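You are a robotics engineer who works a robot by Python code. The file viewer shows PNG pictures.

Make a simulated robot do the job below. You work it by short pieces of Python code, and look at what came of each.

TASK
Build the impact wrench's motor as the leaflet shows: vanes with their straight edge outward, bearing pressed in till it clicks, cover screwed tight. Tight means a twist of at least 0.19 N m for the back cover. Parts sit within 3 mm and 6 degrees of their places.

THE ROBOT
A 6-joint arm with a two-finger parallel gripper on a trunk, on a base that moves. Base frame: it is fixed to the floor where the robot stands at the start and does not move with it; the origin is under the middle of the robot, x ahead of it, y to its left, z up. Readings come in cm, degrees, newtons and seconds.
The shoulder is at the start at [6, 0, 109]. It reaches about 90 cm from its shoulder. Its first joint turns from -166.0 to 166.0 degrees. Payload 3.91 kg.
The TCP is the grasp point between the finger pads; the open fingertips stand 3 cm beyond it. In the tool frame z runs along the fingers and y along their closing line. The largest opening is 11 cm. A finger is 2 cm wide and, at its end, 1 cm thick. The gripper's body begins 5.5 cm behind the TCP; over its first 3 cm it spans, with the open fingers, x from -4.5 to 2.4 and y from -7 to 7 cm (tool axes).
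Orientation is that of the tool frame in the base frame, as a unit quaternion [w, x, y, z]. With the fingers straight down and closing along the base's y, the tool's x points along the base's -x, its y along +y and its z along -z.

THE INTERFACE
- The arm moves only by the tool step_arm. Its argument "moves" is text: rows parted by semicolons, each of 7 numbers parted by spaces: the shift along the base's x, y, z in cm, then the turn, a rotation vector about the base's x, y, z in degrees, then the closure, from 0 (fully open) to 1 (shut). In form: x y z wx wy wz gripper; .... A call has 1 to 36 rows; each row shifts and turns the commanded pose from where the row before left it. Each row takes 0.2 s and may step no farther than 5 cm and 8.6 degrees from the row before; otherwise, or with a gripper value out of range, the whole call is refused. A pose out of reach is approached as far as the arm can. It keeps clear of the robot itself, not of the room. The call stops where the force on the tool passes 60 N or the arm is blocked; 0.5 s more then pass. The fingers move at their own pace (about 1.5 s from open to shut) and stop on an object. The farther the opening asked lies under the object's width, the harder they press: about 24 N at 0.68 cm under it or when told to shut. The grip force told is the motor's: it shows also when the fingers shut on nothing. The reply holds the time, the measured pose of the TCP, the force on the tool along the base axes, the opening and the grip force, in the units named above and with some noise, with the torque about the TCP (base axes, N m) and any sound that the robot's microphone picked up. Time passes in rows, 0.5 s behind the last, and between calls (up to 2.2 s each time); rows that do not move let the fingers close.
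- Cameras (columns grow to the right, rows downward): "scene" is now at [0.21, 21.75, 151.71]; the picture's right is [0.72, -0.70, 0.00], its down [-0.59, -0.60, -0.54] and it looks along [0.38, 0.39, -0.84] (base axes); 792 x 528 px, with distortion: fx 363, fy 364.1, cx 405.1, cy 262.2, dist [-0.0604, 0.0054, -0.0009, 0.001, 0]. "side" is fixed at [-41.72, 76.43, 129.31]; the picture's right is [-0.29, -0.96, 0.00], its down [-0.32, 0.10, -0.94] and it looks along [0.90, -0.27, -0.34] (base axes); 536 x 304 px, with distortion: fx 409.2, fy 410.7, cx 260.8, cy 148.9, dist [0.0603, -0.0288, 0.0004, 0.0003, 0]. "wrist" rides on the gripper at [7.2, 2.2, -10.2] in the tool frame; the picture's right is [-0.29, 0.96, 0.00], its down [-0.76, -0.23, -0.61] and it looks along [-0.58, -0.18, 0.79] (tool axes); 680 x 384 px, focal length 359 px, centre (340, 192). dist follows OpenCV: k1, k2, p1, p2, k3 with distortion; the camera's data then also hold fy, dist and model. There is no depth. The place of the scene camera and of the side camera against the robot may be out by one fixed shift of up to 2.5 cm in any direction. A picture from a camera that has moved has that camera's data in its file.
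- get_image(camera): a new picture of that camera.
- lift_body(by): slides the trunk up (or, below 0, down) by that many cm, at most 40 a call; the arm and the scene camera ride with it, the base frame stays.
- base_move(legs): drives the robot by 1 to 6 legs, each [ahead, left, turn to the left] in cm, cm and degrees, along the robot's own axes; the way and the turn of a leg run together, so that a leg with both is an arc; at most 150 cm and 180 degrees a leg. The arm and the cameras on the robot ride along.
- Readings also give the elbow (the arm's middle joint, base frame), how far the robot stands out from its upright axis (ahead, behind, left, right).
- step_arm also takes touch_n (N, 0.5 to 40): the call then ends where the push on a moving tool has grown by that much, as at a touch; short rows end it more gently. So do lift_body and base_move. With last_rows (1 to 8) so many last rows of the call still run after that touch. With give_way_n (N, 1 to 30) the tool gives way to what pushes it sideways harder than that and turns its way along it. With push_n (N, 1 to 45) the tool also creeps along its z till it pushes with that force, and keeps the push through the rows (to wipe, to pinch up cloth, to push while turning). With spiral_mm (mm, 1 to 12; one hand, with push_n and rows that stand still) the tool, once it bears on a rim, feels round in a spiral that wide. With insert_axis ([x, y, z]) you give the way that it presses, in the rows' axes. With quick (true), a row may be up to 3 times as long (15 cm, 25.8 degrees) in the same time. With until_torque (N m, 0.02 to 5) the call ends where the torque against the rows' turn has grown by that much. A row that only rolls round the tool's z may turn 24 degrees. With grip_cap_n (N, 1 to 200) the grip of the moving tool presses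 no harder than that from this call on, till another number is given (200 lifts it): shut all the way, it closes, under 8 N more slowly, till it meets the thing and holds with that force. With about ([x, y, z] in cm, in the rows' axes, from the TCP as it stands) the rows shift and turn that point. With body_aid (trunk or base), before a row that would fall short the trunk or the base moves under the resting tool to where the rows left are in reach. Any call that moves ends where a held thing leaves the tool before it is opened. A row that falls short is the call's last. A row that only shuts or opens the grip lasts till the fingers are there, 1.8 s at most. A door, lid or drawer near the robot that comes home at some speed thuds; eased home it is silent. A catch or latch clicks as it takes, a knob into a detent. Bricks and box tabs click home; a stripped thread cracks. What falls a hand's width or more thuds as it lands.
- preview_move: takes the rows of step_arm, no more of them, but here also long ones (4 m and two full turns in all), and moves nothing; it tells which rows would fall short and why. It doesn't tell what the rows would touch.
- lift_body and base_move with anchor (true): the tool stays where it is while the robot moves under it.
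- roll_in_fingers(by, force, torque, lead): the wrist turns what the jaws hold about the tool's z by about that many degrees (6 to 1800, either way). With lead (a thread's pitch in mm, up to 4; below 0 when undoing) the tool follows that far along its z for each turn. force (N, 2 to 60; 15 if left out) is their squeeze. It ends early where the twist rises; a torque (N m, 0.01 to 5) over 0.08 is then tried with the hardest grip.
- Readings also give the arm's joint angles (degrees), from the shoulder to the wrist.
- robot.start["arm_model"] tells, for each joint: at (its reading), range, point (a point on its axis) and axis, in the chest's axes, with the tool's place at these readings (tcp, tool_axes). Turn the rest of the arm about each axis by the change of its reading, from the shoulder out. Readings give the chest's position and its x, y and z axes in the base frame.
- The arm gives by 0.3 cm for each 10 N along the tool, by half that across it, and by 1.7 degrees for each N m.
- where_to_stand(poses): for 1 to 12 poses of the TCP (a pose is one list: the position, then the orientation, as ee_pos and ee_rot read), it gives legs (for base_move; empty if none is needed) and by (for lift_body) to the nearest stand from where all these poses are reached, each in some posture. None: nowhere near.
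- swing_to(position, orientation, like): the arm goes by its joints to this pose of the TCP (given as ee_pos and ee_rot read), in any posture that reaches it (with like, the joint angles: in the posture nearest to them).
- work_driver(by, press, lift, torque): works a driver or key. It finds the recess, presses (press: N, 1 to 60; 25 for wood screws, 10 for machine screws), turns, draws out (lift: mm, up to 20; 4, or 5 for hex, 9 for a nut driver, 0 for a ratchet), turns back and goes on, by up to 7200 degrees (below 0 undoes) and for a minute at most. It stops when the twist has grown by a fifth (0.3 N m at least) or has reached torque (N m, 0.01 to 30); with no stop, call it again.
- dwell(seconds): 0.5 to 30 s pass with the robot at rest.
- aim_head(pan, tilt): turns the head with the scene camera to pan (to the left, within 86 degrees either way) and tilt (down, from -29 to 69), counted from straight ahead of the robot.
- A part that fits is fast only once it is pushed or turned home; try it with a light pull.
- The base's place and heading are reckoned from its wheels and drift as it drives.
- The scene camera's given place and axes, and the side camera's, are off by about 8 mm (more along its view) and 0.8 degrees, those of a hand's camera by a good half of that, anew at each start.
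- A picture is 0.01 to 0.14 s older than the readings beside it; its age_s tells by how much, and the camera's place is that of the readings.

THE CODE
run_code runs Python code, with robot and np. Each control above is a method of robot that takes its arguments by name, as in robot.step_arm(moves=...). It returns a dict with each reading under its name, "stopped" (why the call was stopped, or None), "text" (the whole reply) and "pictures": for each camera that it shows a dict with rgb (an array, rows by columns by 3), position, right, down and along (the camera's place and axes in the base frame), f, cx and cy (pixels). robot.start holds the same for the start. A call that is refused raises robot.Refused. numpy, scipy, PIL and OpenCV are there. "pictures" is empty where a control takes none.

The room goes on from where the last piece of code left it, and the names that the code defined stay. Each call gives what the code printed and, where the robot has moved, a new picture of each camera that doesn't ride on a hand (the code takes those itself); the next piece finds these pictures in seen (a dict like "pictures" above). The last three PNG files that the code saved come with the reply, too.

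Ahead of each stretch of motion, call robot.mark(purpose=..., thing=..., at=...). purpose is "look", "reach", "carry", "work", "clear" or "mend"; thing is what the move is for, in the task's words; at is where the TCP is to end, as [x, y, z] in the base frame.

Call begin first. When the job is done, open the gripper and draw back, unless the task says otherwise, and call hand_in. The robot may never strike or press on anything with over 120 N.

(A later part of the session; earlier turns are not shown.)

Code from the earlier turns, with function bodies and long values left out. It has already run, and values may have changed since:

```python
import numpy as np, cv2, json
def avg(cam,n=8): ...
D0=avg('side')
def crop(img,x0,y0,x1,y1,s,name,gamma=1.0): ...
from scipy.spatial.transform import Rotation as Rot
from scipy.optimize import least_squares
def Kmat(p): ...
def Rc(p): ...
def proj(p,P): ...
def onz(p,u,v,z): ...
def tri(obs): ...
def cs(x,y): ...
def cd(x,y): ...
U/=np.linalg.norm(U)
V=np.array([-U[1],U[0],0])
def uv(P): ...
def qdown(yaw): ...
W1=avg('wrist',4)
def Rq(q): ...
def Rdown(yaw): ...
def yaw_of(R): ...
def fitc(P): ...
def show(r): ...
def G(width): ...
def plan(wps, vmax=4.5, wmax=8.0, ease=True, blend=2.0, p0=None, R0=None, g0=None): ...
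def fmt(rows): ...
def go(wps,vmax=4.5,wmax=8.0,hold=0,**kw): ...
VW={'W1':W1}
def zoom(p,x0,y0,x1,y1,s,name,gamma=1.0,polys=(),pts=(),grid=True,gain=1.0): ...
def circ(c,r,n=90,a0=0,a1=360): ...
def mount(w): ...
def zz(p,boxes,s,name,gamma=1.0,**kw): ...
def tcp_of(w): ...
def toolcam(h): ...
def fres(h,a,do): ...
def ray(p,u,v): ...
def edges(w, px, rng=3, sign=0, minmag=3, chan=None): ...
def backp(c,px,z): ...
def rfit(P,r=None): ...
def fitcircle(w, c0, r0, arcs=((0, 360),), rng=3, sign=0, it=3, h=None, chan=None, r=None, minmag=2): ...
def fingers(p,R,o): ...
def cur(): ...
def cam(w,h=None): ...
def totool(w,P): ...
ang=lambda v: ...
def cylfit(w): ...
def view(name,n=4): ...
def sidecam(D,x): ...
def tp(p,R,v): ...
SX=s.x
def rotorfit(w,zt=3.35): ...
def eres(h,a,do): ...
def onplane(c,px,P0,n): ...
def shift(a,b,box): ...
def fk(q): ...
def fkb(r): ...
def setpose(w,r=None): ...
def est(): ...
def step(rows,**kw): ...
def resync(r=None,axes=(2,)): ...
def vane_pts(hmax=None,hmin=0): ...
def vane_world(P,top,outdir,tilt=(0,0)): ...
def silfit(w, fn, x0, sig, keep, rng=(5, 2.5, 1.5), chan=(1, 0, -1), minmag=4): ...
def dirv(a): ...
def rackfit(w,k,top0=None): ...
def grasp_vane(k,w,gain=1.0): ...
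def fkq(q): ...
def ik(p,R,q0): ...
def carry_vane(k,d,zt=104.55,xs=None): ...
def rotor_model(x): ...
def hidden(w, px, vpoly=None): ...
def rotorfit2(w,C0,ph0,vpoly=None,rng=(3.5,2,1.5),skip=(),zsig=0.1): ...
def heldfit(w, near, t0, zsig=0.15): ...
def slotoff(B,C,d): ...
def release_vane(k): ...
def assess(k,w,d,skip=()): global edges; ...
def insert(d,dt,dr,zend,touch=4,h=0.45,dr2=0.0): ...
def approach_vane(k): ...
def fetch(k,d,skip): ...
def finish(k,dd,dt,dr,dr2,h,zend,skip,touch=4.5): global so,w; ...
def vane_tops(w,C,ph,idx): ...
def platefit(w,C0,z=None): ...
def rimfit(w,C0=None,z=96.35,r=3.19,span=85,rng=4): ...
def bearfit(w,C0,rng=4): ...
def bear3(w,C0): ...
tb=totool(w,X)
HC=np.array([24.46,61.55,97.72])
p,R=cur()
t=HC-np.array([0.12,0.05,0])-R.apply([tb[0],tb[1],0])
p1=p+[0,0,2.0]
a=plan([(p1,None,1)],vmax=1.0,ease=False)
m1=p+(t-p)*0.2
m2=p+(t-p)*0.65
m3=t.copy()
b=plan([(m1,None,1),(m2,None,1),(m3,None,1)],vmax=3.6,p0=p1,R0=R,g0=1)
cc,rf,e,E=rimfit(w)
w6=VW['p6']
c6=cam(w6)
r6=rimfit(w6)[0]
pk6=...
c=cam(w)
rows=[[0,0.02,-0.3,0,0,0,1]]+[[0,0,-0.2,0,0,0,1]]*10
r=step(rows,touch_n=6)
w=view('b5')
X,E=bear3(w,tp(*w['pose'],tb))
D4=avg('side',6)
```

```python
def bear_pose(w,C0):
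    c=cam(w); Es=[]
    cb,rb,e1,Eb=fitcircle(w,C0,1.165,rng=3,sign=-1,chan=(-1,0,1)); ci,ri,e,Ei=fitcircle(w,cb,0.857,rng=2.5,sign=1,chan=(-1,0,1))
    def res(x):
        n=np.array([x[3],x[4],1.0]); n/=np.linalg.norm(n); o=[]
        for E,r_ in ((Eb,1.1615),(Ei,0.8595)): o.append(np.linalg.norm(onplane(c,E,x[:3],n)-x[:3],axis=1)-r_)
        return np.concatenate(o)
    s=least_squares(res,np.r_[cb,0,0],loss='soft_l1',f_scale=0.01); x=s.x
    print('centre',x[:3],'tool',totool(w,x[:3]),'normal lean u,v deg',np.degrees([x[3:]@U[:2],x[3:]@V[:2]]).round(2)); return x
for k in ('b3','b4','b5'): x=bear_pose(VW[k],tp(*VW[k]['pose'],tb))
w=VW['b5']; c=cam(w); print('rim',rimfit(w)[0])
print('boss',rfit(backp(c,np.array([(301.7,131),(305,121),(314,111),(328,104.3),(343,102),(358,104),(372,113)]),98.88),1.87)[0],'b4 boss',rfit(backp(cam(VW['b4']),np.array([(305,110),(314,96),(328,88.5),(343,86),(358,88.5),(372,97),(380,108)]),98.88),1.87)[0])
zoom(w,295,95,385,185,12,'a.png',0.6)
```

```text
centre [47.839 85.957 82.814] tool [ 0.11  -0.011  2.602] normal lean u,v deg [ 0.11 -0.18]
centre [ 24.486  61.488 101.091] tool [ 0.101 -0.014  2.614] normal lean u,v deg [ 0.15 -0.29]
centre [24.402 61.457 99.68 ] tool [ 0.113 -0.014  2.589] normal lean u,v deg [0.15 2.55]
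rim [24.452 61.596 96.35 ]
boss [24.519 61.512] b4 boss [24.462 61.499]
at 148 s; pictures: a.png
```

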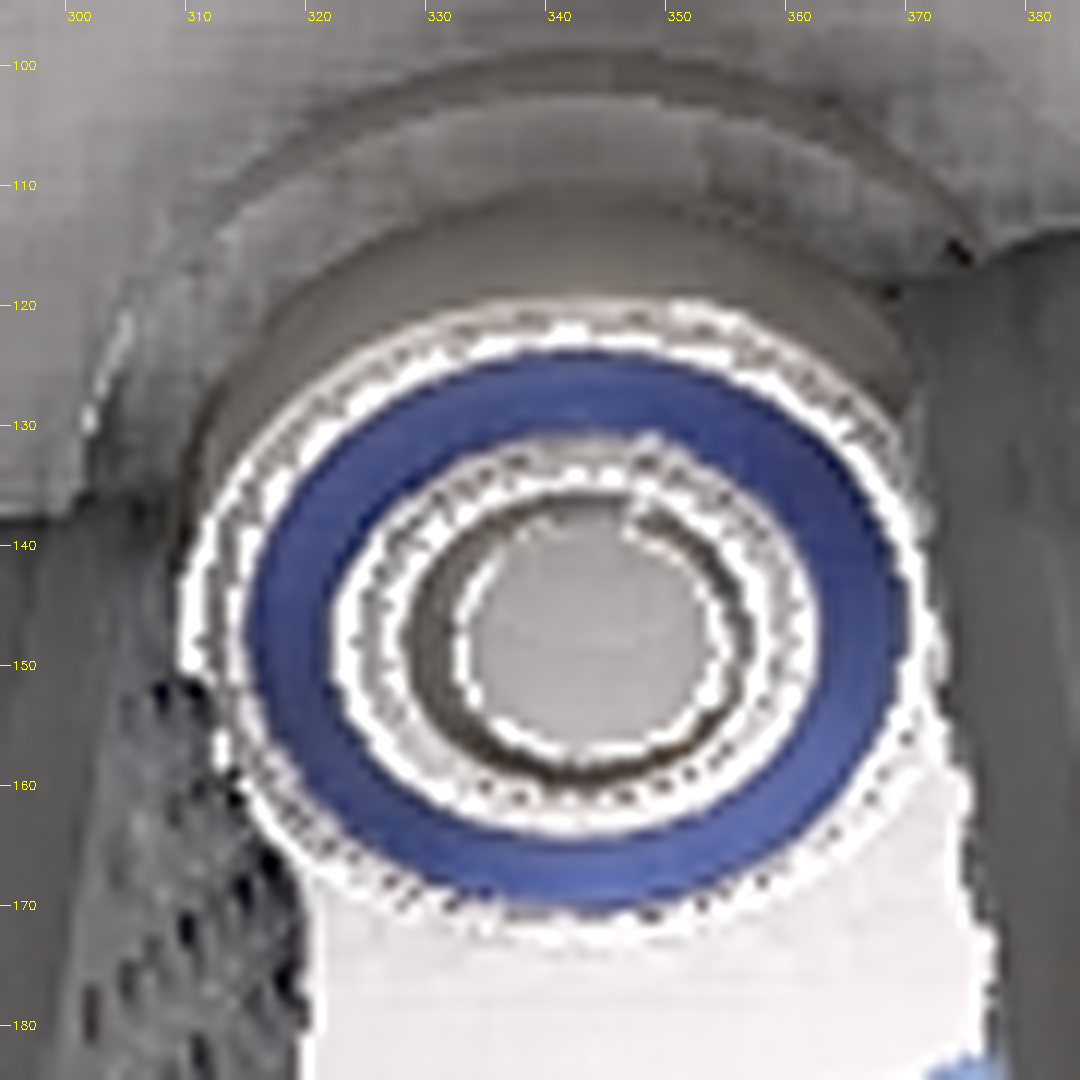

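```python
p,R=cur(); robot.mark(purpose='work',thing='bearing',at=[24.55,61.63,101.85])
rows=[[0.10,0.09,0,0,0,0,1],[0,0,-0.08,0,0,0,1]]+[[0,0,-0.12,0,0,0,1]]*9
r=step(rows,touch_n=22)
if r['stopped']: resync()
w=view('b6'); x=bear_pose(w,tp(*w['pose'],tb)); zoom(w,295,95,385,190,11,'a.png',0.7)
D4=avg('side',6); zoom(D4,205,150,270,205,12,'b.png',0.8)
```

```text
t 150.5 pos [ 24.61  61.67 102.29] yaw 0.4 dev [ 0.1  -0.02  1.18] [0.   0.11 0.36] F [-2.4, -1.4, 2.0] T [-0.03, 0.07, -0.02] open 2.64 gf 23.5
   > stopped in row 10: the force on the tool changed by as much as was asked; the commanded pose now lies on the row's line, as far along as the tool got
centre [24.537 61.582 99.701] tool [ 0.114 -0.015  2.585] normal lean u,v deg [0.25 2.79]
at 150 s; pictures: scene, side, a.png, b.png
```

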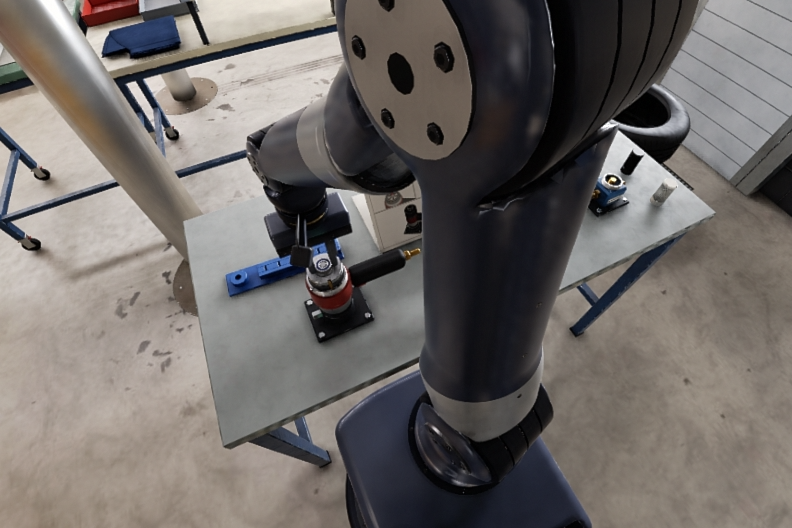

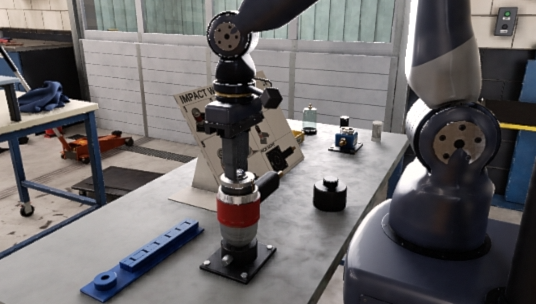

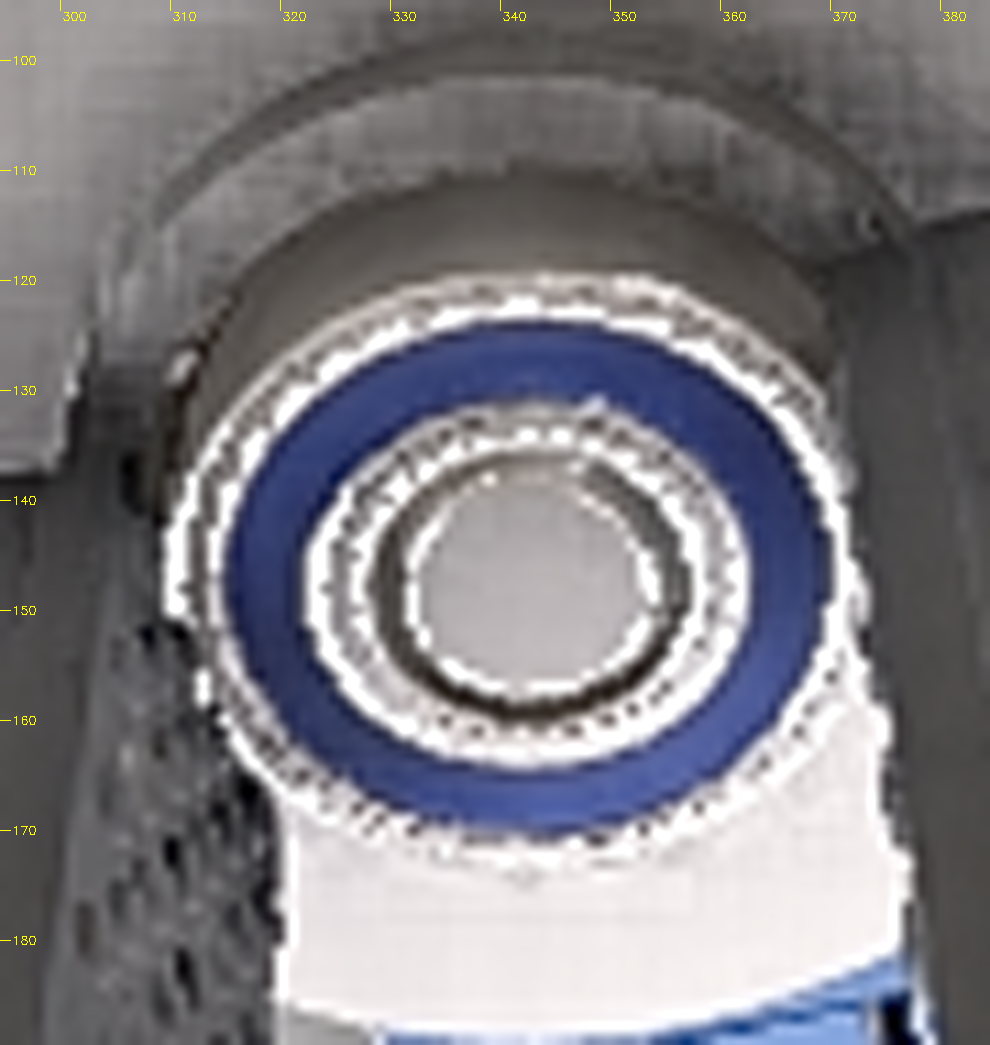

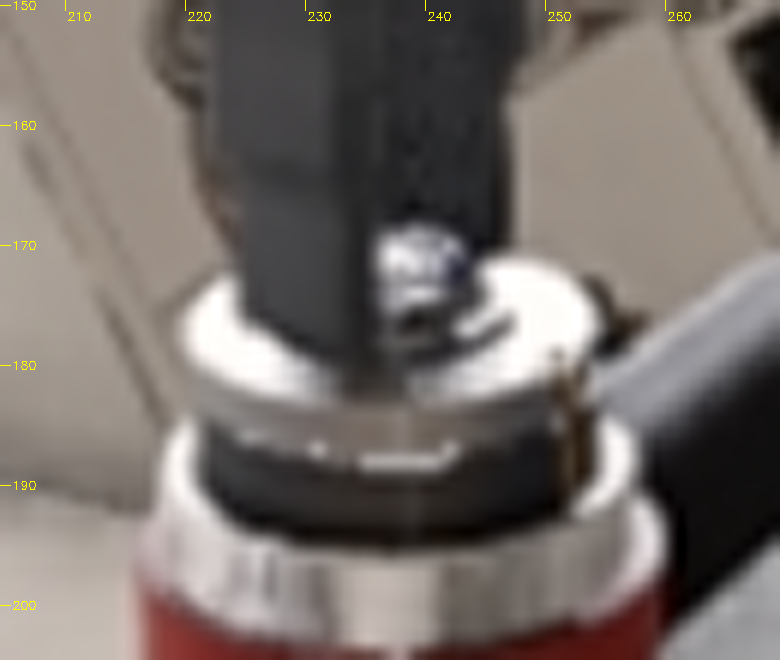

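```python
def plate_outer(w,arcs,z=98.5):
    c=cam(w); cc=np.array([24.5,61.55,z]); 
    cc,rr,e,E=fitcircle(w,cc,2.985,arcs=arcs,rng=3.5,sign=0,minmag=5); o=np.array(c['position']); X=o+(cc-o)*2.985/rr
    return X,e,E
for k in ('b4','b5','b6'):
    X,e,E=plate_outer(VW[k],((100,135),(290,315))+(((18,40),) if k!='b4' else ()) +((150,200),(245,280)))
    print(k,X,round(e,4),'rim',rimfit(VW[k])[0])
w=VW['b6']; c=cam(w); x=bear_pose(w,tp(*w['pose'],tb))
n=np.array([x[3],x[4],1]); n/=np.linalg.norm(n); Rt=Rot.align_vectors([n],[[0,0,1]])[0]
ring=lambda r_,dz: x[:3]+Rt.apply(circ([0,0,dz],r_))
zoom(w,265,55,420,205,7,'a.png',0.7,pts=E,polys=[proj(c,ring(1.4,-0.8)),proj(c,circ(X+[0,0,.38],1.49)),proj(c,circ(X+[0,0,.38],1.87)),proj(c,circ(X,2.985))])
zoom(VW['p3'],295,105,390,195,11,'b.png',1.3)
```

```text
b4 [24.371 61.431 98.669] 0.0121 rim [24.452 61.556 96.35 ]
b5 [24.391 61.465 98.717] 0.0085 rim [24.452 61.596 96.35 ]
b6 [24.493 61.53  98.737] 0.0086 rim [24.491 61.58  96.35 ]
centre [24.537 61.582 99.701] tool [ 0.114 -0.015  2.585] normal lean u,v deg [0.25 2.79]
at 150 s; pictures: a.png, b.png
```

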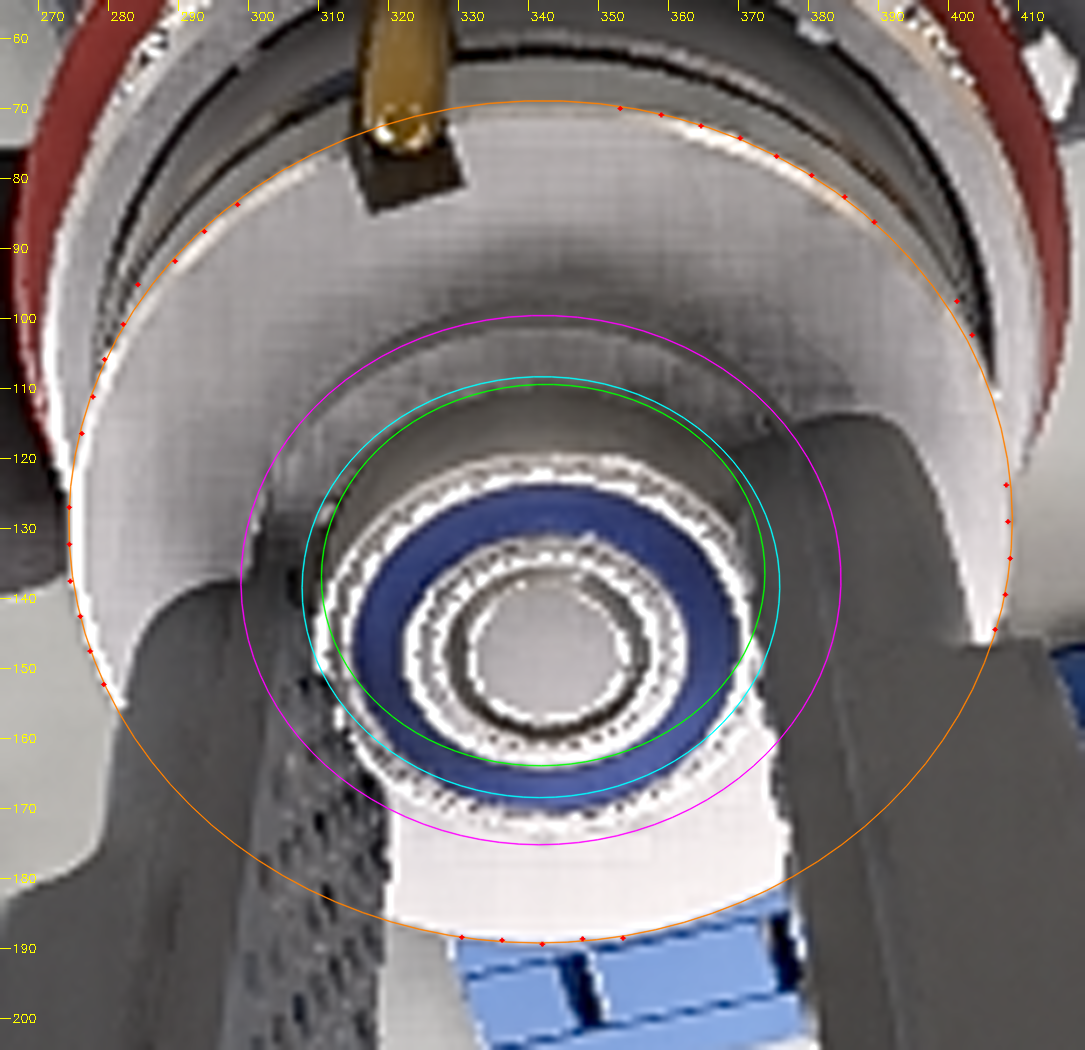

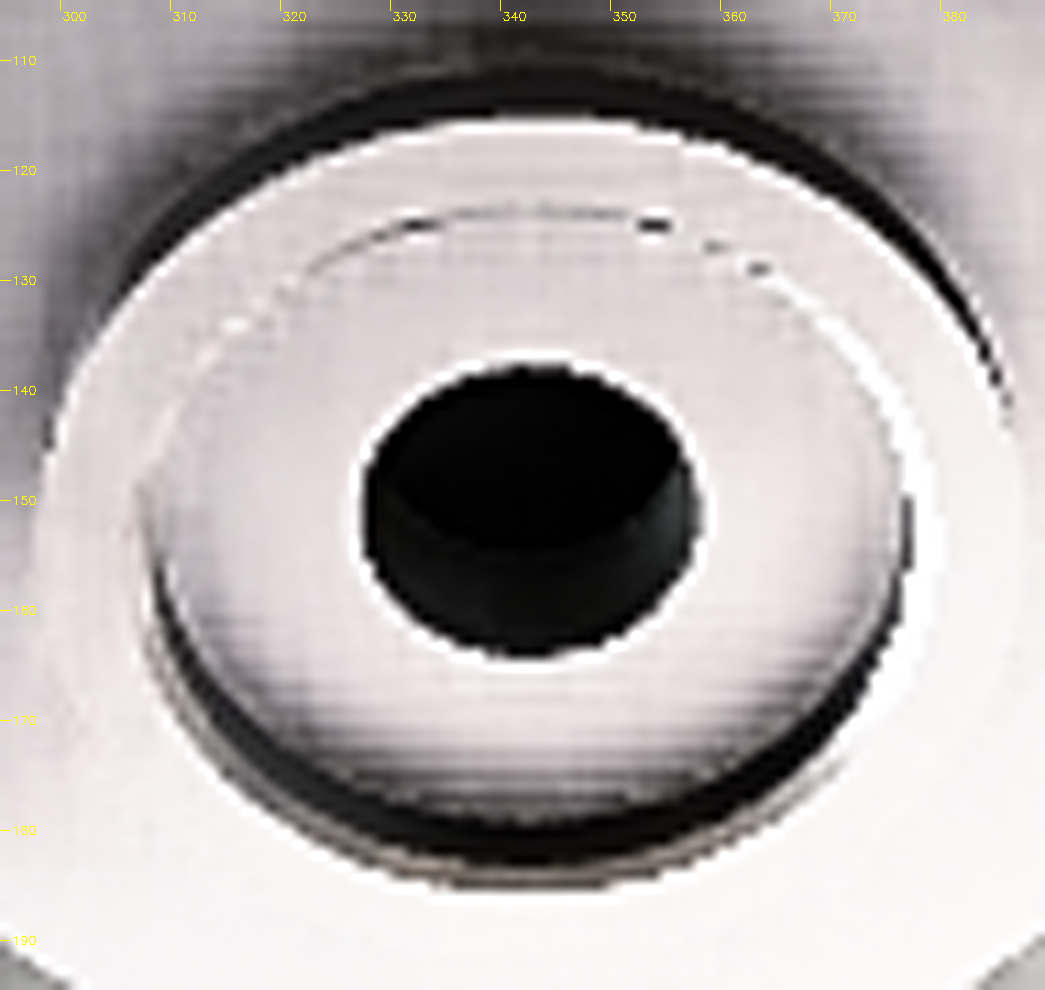

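```python
p,R=cur(); robot.mark(purpose='reach',thing='bearing, to press on its top face',at=[24.5,61.55,102.75])
d=np.array([24.48,61.54,0])-est()[0]
rows=[[0,0,0,0,0,0,G(3.3)],[0,0,0.5,0,0,0,G(3.3)],[d[0],d[1],0.45,0,0,0,G(3.2)],[0,0,0,0,0,0,G(1.7)]]
r=step(rows)
w=view('b7'); zoom(w,285,85,400,195,9,'a.png',0.8)
D4=avg('side',6); zoom(D4,205,150,270,205,12,'b.png',0.8)
print(rimfit(w)[0])
```

```text
t 152.8 pos [ 24.61  61.57 103.03] yaw 0.3 dev [ 0.23  0.   -0.21] [-0.12  0.07  0.34] F [0.2, 0.0, -0.7] T [0.01, 0.01, 0.01] open 1.72 gf 0.0
[24.543 61.579 96.35 ]
at 153 s; pictures: scene, side, a.png, b.png
```

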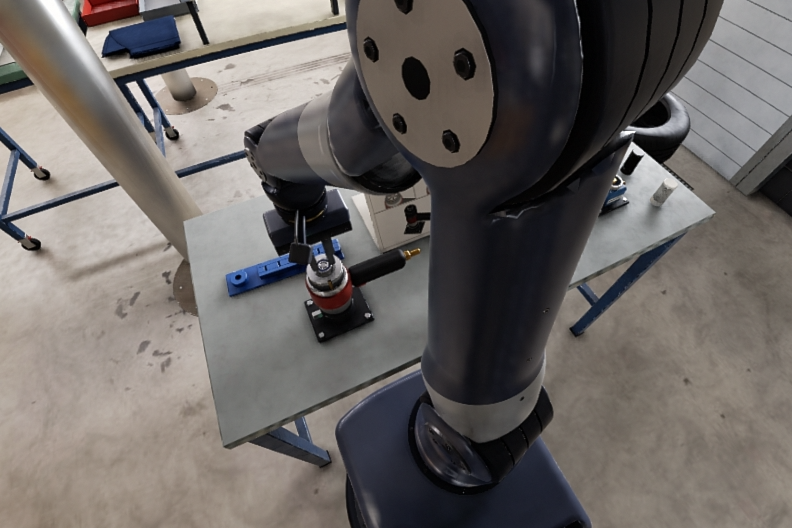

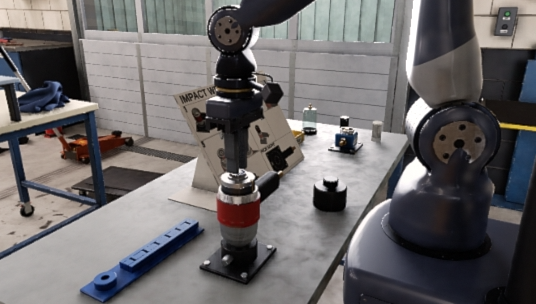

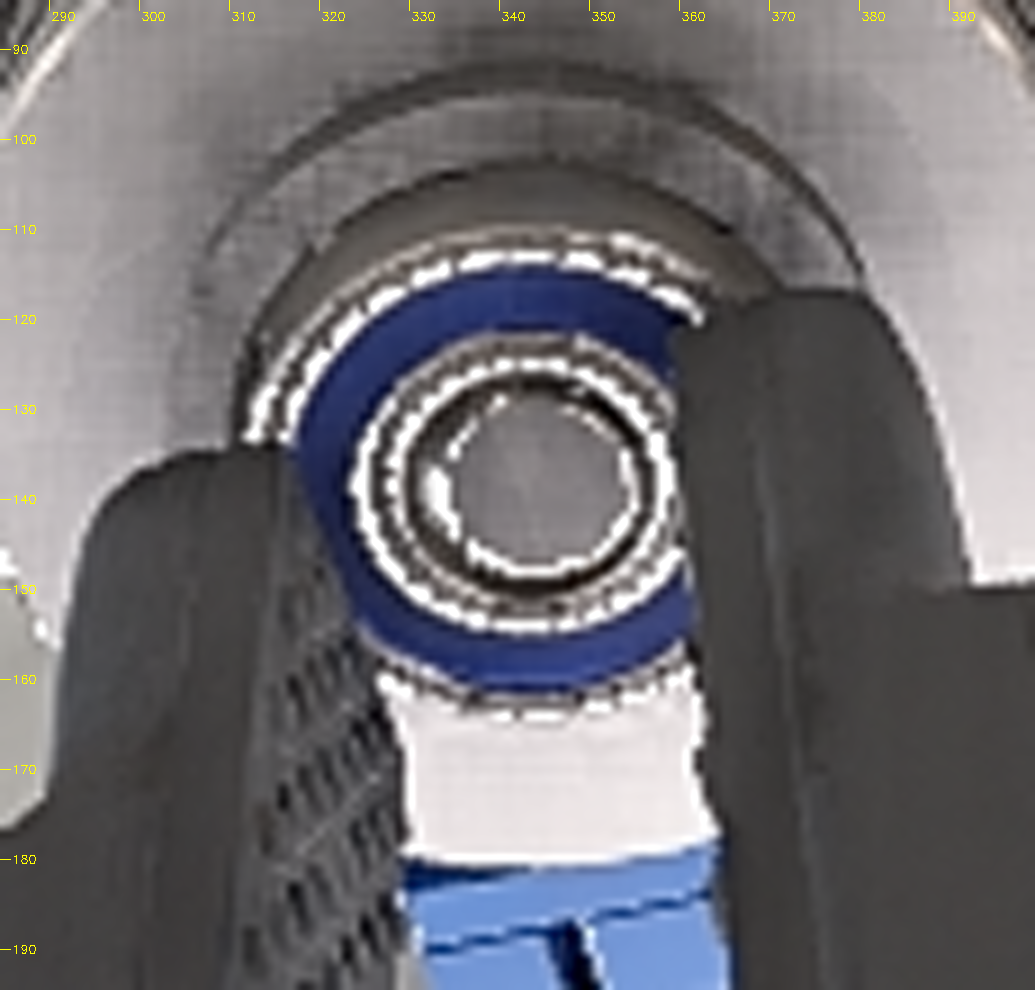

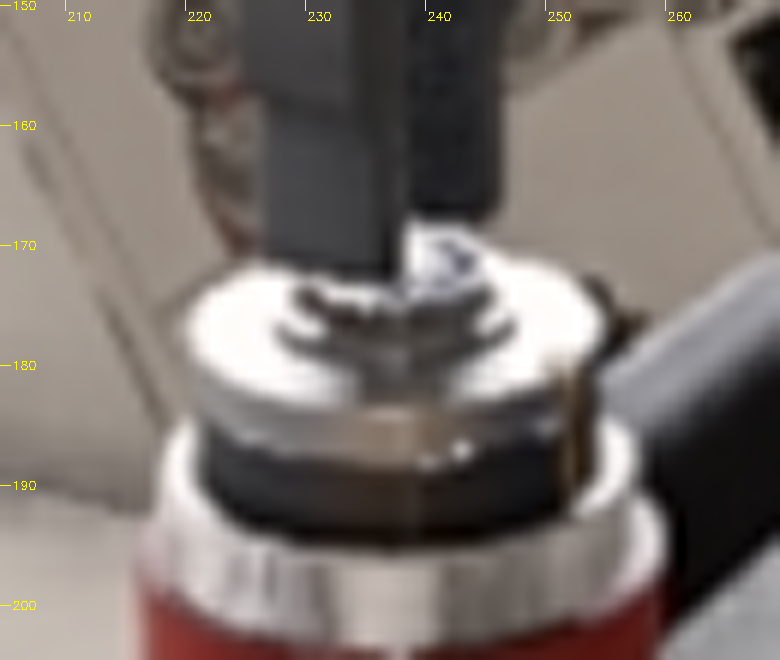

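```python
print(totool(w,backp(cam(w),[(343.3,138)],99.68)[0]))
robot.mark(purpose='work',thing='bearing',at=[24.55,61.55,102.4])
g=G(1.7)
rows=[[-0.04,-0.02,-0.2,0,0,0,g]]+[[0,0,-0.15,0,0,0,g]]*15
r=step(rows,touch_n=38)
if r['stopped']: resync()
print(r['text'])
w=view('b8'); zoom(w,285,85,400,195,9,'a.png',0.8)
D4=avg('side',6); zoom(D4,205,150,270,205,12,'b.png',0.8)
```

```text
[0.165 0.046 3.35 ]
t 156.0 pos [ 24.59  61.66 102.67] yaw 0.4 dev [0.25 0.11 1.88] [ 0.16 -0.09  0.4 ] F [0.5, -0.2, 0.8] T [0.01, 0.03, 0.0] open 1.72 gf 0.0
   > heard: snap
   > stopped in row 13: the force on the tool changed by as much as was asked; the commanded pose now lies on the row's line, as far along as the tool got
time: 156.0
ee_pos: [24.56, 61.65, 102.66]
ee_rot: [0.001, -0.386, 0.923, 0.001]
contact_force: [0.5, -0.2, 0.8]
wrist_torque: [0.01, 0.03, 0.0]
opening: 1.72
gripper_force: 0.0
joint angles: [-17.3, 16.4, 0.0, 108.3, 0.0, 55.1, 17.1]
elbow: [12.26, 38.66, 144.82]
joints allow a turn about the tool's z of: [150.0, -190.0]
trunk travel left (down, up): [-53.0, 6.0]
robot x, y, heading: [4.94, 27.81, 45.0]
stands out: [43.2, 29.6, 29.6, 29.6]
chest position: [4.85, 27.98, 108.96]
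chest axes: [[0.7067, 0.7075, -0.0003], [-0.7075, 0.7067, -0.0006], [-0.0002, 0.0007, 1.0]]
head pan, tilt: [-24.9, 57.0]
heard: snap
stopped in row 13: the force on the tool changed by as much as was asked; the commanded pose now lies on the row's line, as far along as the tool got
at 156 s; pictures: scene, side, a.png, b.png
```

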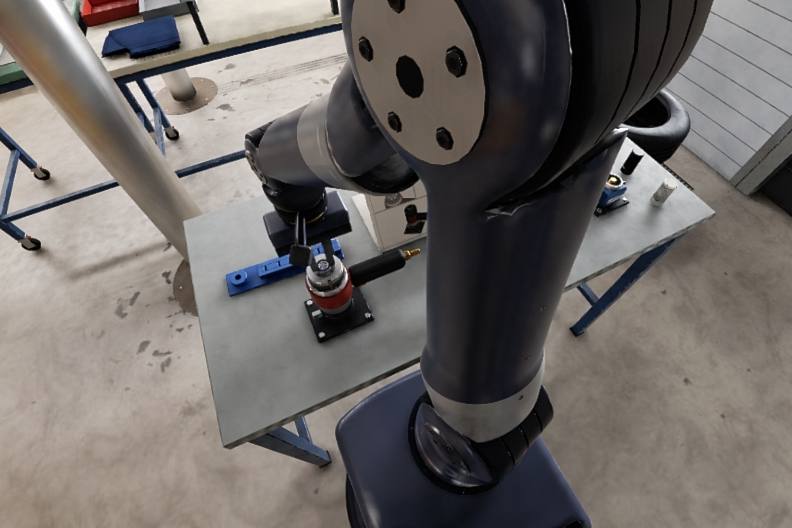

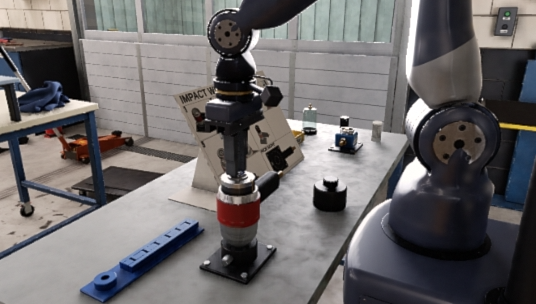

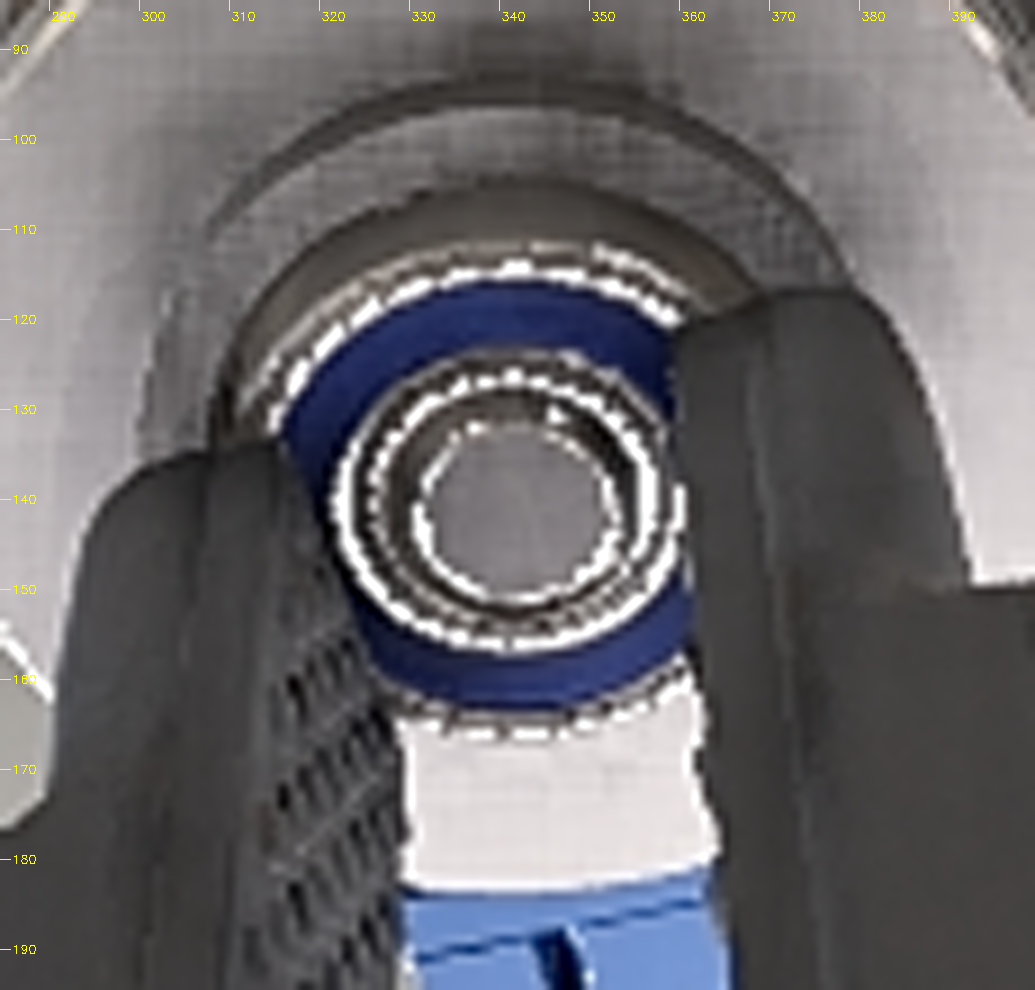

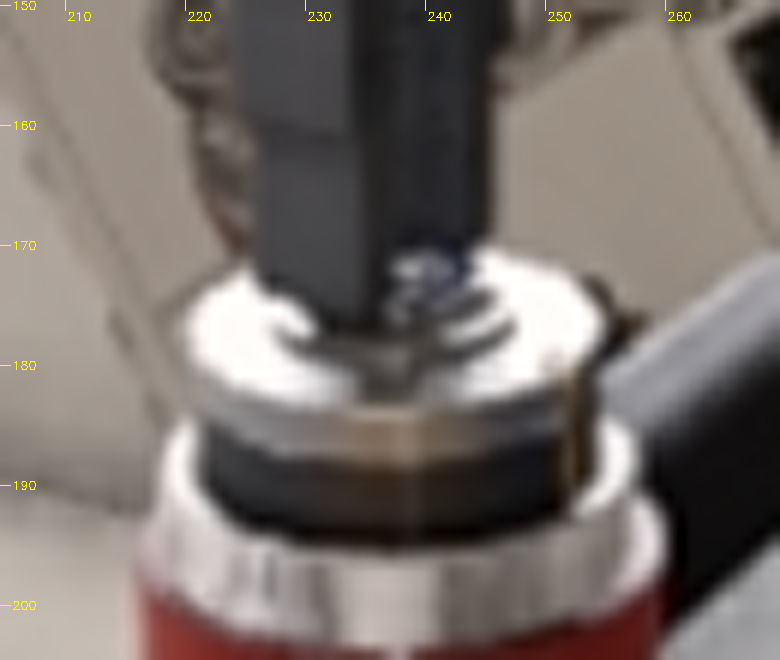

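```python
robot.mark(purpose='work',thing='bearing, light pull to check the fit',at=[24.52,61.58,102.45])
d=w['pose'][1].apply(totool(w,backp(cam(w),[(341.4,139.8)],99.58)[0])); print(d)
rows=[[0,0,0.12,0,0,0,G(1.7)],[0,0,0,0,0,0,G(3.4)],[d[0]*.7,d[1]*.7,-0.25,0,0,0,G(3.4)],[0,0,-0.22,0,0,0,G(3.4)]]
r=step(rows,touch_n=4)
if r['stopped']: resync()
r=step([[0,0,0,0,0,0,1]],grip_cap_n=14)
wa=view('b9'); Da=avg('side',6); xa=bear_pose(wa,tp(*wa['pose'],(0.05,0,2.7)))
assert 2.5<r['opening']<2.9
r=step([[0,0,0.12,0,0,0,1],[0,0,0.12,0,0,0,1],[0,0,0,0,0,0,1],[0,0,0,0,0,0,1]])
wb=view('b10'); Db=avg('side',6); xb=bear_pose(wb,tp(*wb['pose'],(0.05,0,2.7)))
zz(None,[(wa,270,40,410,200),(wb,270,40,410,200)],5,'a.png',0.8)
zz(None,[(Da,212,160,262,200),(Db,212,160,262,200)],13,'b.png',0.8)
print('plate shift px',shift(wa,wb,(300,66,385,108)),'housing shift px',shift(wa,wb,(290,20,400,55)))
```

```text
[-0.155 -0.18  -3.087]
t 157.9 pos [ 24.42  61.37 102.23] yaw 0.4 dev [ 0.19 -0.05 -0.09] [ 0.1  -0.07  0.38] F [0.7, 0.5, -0.1] T [0.04, 0.06, -0.01] open 3.43 gf 0.5
   > stopped in row 4: the force on the tool changed by as much as was asked; the commanded pose now lies on the row's line, as far along as the tool got
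t 158.8 pos [ 24.42  61.42 102.25] yaw 0.4 dev [0.19 0.01 0.02] [ 0.1  -0.06  0.38] F [0.0, 1.5, 1.3] T [0.02, -0.01, -0.01] open 2.66 gf 14.7
   > mean force: [-0.46, 1.09, 0.84]
centre [24.455 61.432 99.578] tool [-0.025 -0.019  2.671] normal lean u,v deg [ 0.06 -0.65]
t 159.7 pos [ 24.42  61.41 102.38] yaw 0.3 dev [ 0.19 -0.01 -0.08] [ 0.07 -0.03  0.35] F [-0.9, 1.2, -1.0] T [0.04, 0.0, -0.02] open 2.67 gf 14.2
   > mean force: [-0.81, 1.21, -1.52]
centre [24.454 61.418 99.717] tool [-0.022 -0.018  2.668] normal lean u,v deg [ 0.15 -0.62]
plate shift px [ 0.046 -0.023] housing shift px [ 0.032 -0.383]
at 160 s; pictures: scene, side, a.png, b.png
```

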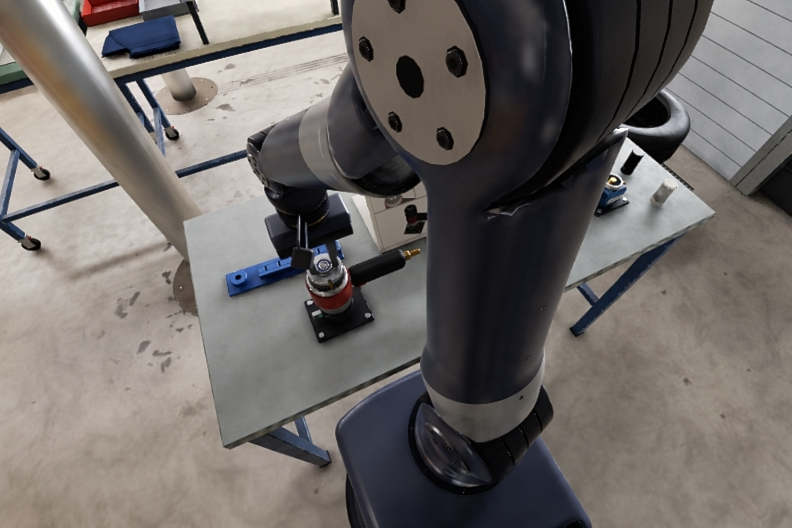

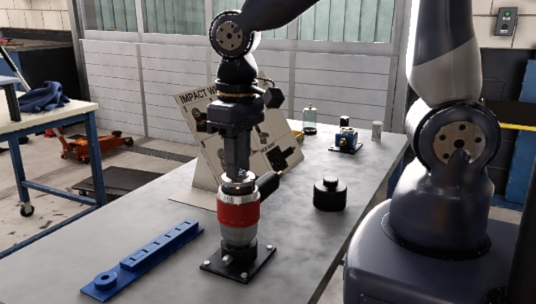

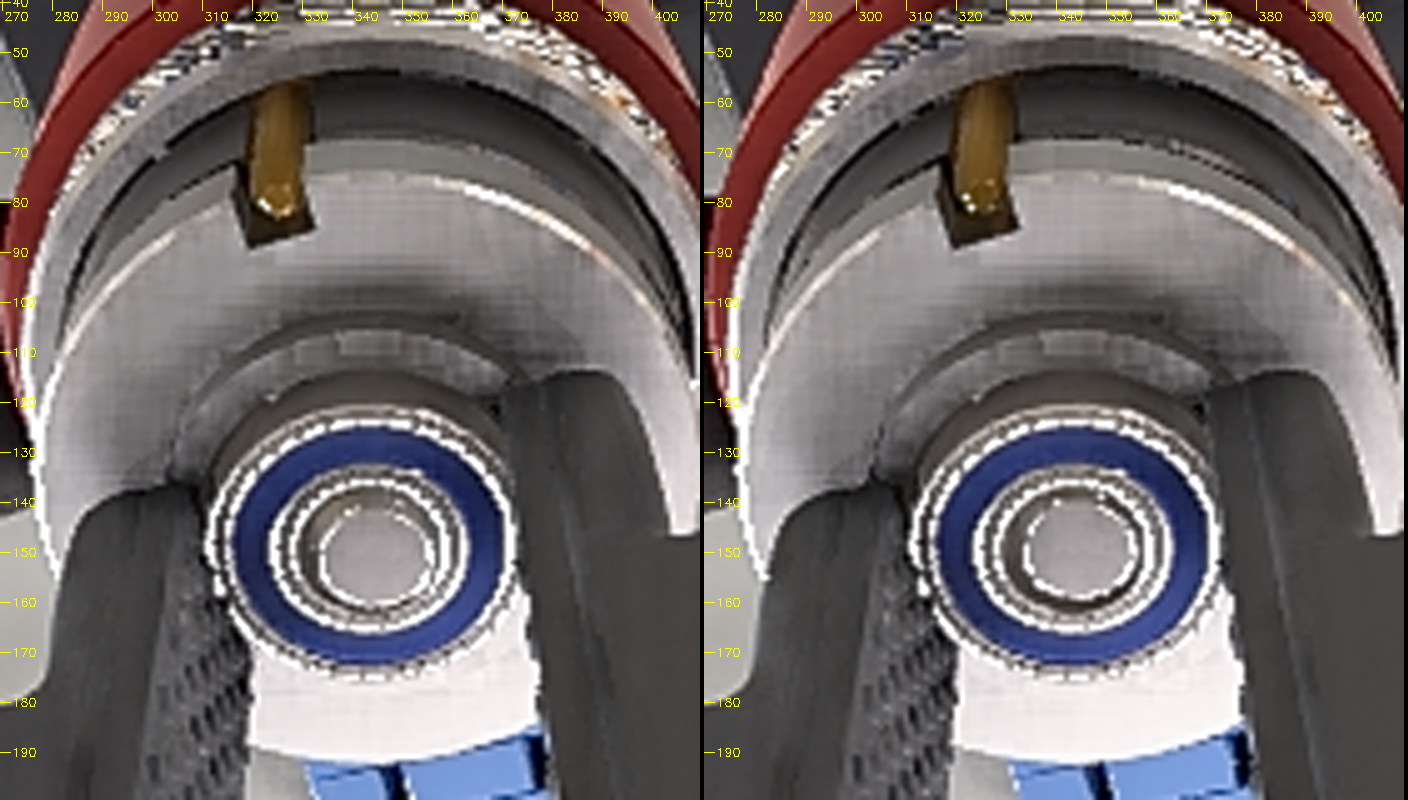

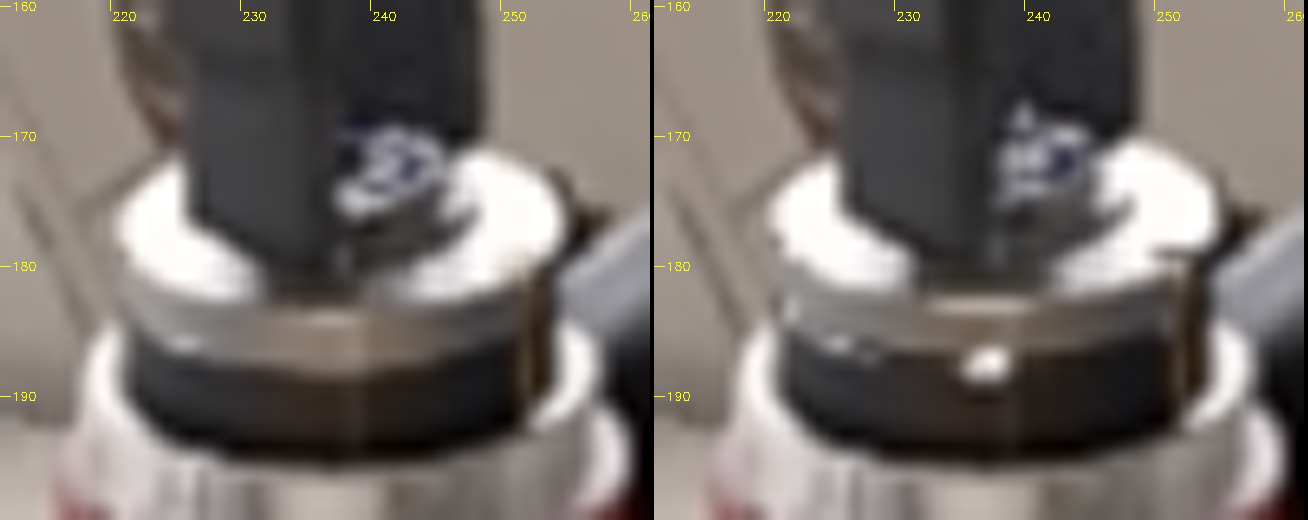

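```python
r=step([[0,0.03,-0.13,0,0,0,1],[0,0,-0.13,0,0,0,1]])
p,R=cur(); robot.mark(purpose='clear',thing='bearing',at=[p[0],p[1],105.4])
rows=np.r_[[[0,0,0,0,0,0,G(3.5)]],plan([(p+[0,0,1.2],None,G(3.6)),(p+[0,0,3.3],None,G(5.0))],vmax=1.7,g0=G(3.5))]
r=step(rows,grip_cap_n=200)
w=view('b11'); x=bear_pose(w,[24.5,61.52,99.55]); X,e,E=plate_outer(w,((-60,130),(150,200),(245,280)),z=98.65); print('plate',X,'rim',rimfit(w)[0])
zoom(w,265,5,425,175,6,'a.png',0.9)
D4=avg('side',6); zoom(D4,205,155,270,215,12,'b.png',0.8)
zoom(W1,70,0,185,75,10,'c.png',0.5)
```

```text
t 160.3 pos [ 24.43  61.42 102.37] yaw 0.3 dev [ 0.2  -0.02  0.16] [ 0.1  -0.05  0.35] F [0.3, 1.2, -0.4] T [0.01, 0.04, -0.02] open 2.67 gf 14.2
t 161.8 pos [ 24.27  61.42 105.55] yaw 0.4 dev [ 0.04 -0.03  0.04] [ 0.05 -0.15  0.38] F [-0.4, 0.0, 0.6] T [0.01, 0.02, 0.03] open 4.99 gf 0.1
centre [24.406 61.4   99.683] tool [-0.068 -0.102  5.864] normal lean u,v deg [0.13 0.03]
plate [24.411 61.404 98.779] rim [24.494 61.553 96.35 ]
at 162 s; pictures: scene, side, a.png, b.png, c.png
```

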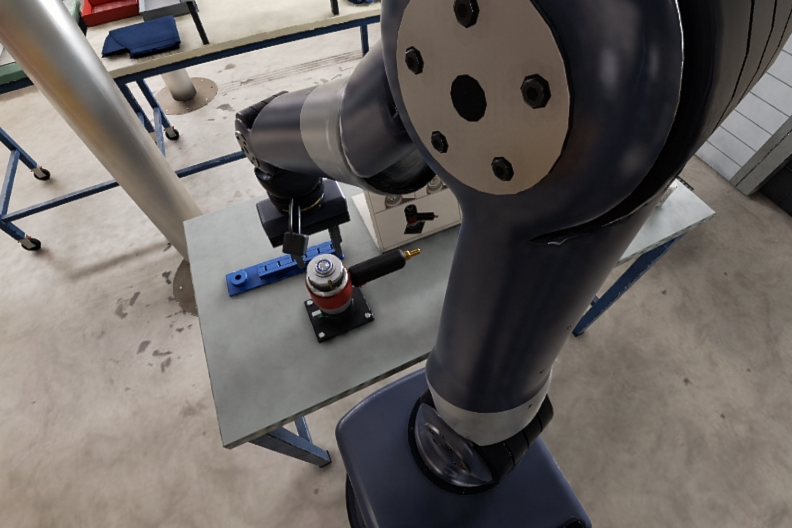

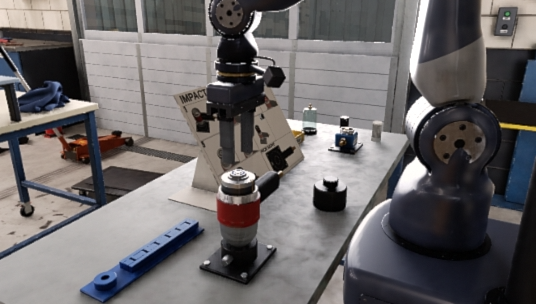

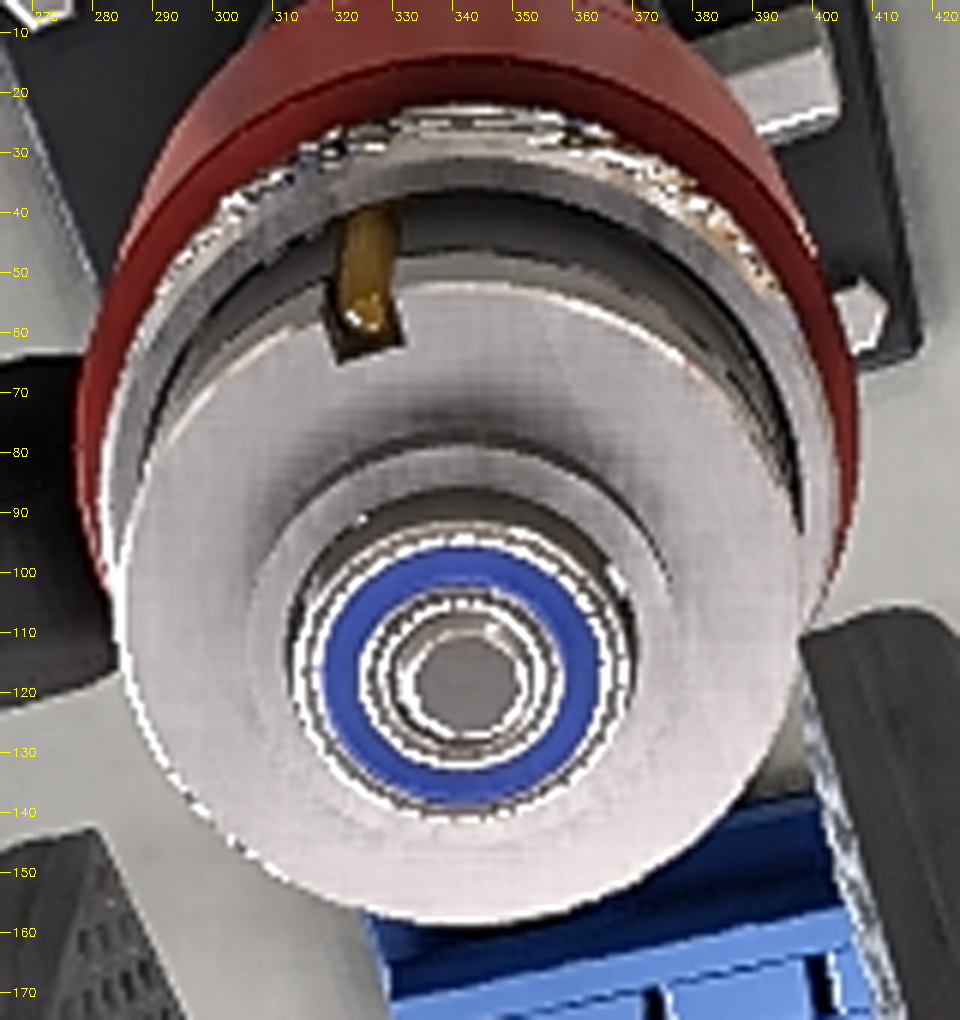

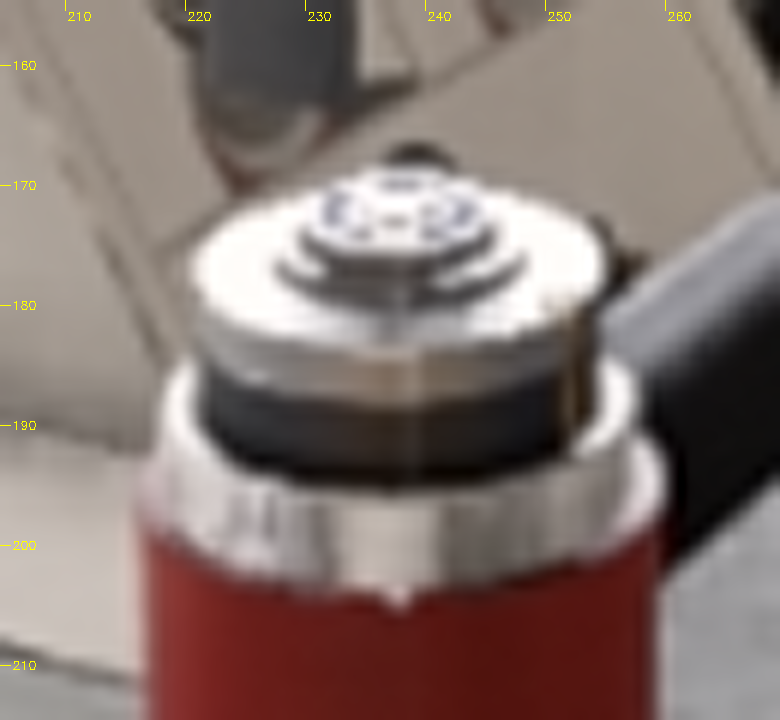

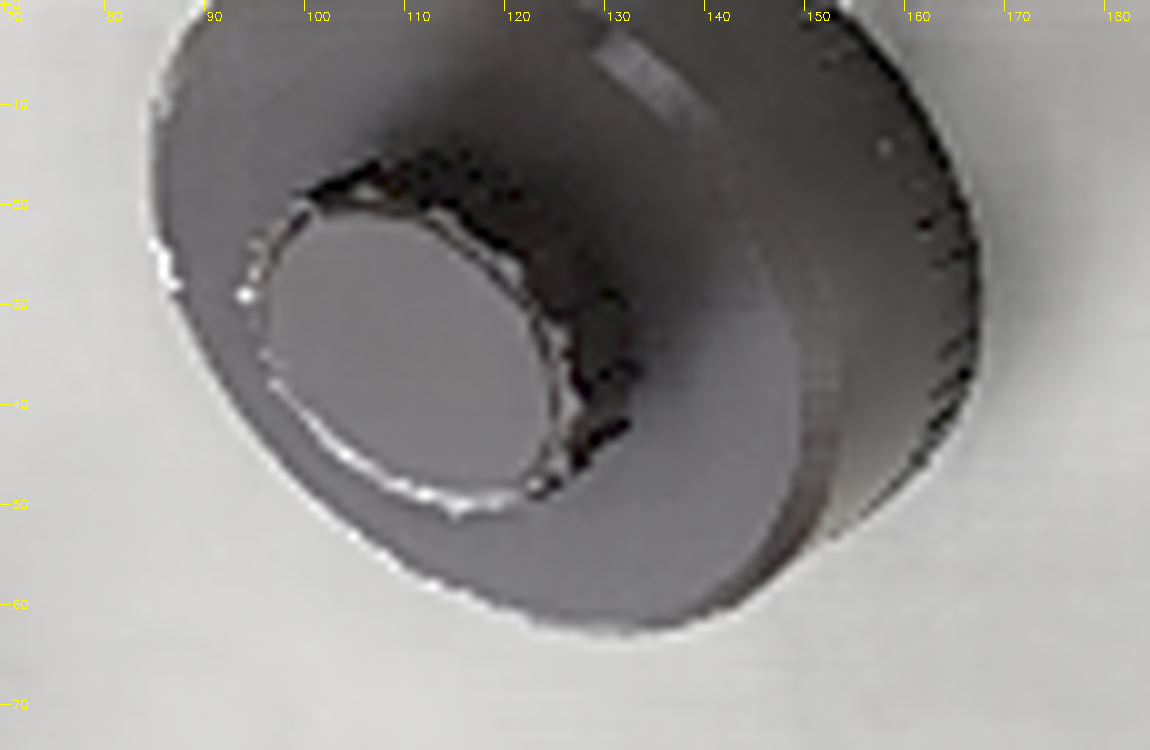

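```python
for z in (88.0,88.4): print(backp(cam(W1),[(110.7,34.8)],z))
Dc=sidecam(D0,SX); X,e=tri([(cam(W1),110.7,34.8),(Dc,330.3,178.6)]); print(X,e)
CV=np.array([X[0],X[1],88.4])
robot.mark(purpose='reach',thing='cover',at=[CV[0],CV[1],87.2])
p,R=cur(); m=p+(CV-p)*0.62; m[2]=103.0
t2=CV-(CV-p)*0.04; t2[2]=97.5; t=CV.copy(); t[2]=94.5
rows=plan([(m,Rdown(62),G(8.0)),(t2,Rdown(98),G(9.6)),(t,Rdown(105),G(9.6))],vmax=4.2,wmax=8.3)
print(robot.preview_move(moves=fmt(rows))['text'])
r=step(rows)
w=view('k1'); zoom(w,220,0,470,220,4,'a.png',0.55)
D4=avg('side',6); zoom(D4,295,140,370,220,11,'b.png',0.55)
```

```text
[[40.342 35.182 88.   ]]
[[40.14  35.346 88.4  ]]
[40.169 35.346 88.353] [0.019101197132224655, 0.019101197132235865]
every row is in reach
t 165.8 pos [40.4  35.47 94.52] yaw 105.3 dev [0.23 0.12 0.02] [0.1  0.46 0.26] F [0.1, 0.1, 0.0] T [0.0, 0.0, 0.01] open 9.62 gf 0.1
at 166 s; pictures: scene, side, a.png, b.png
```

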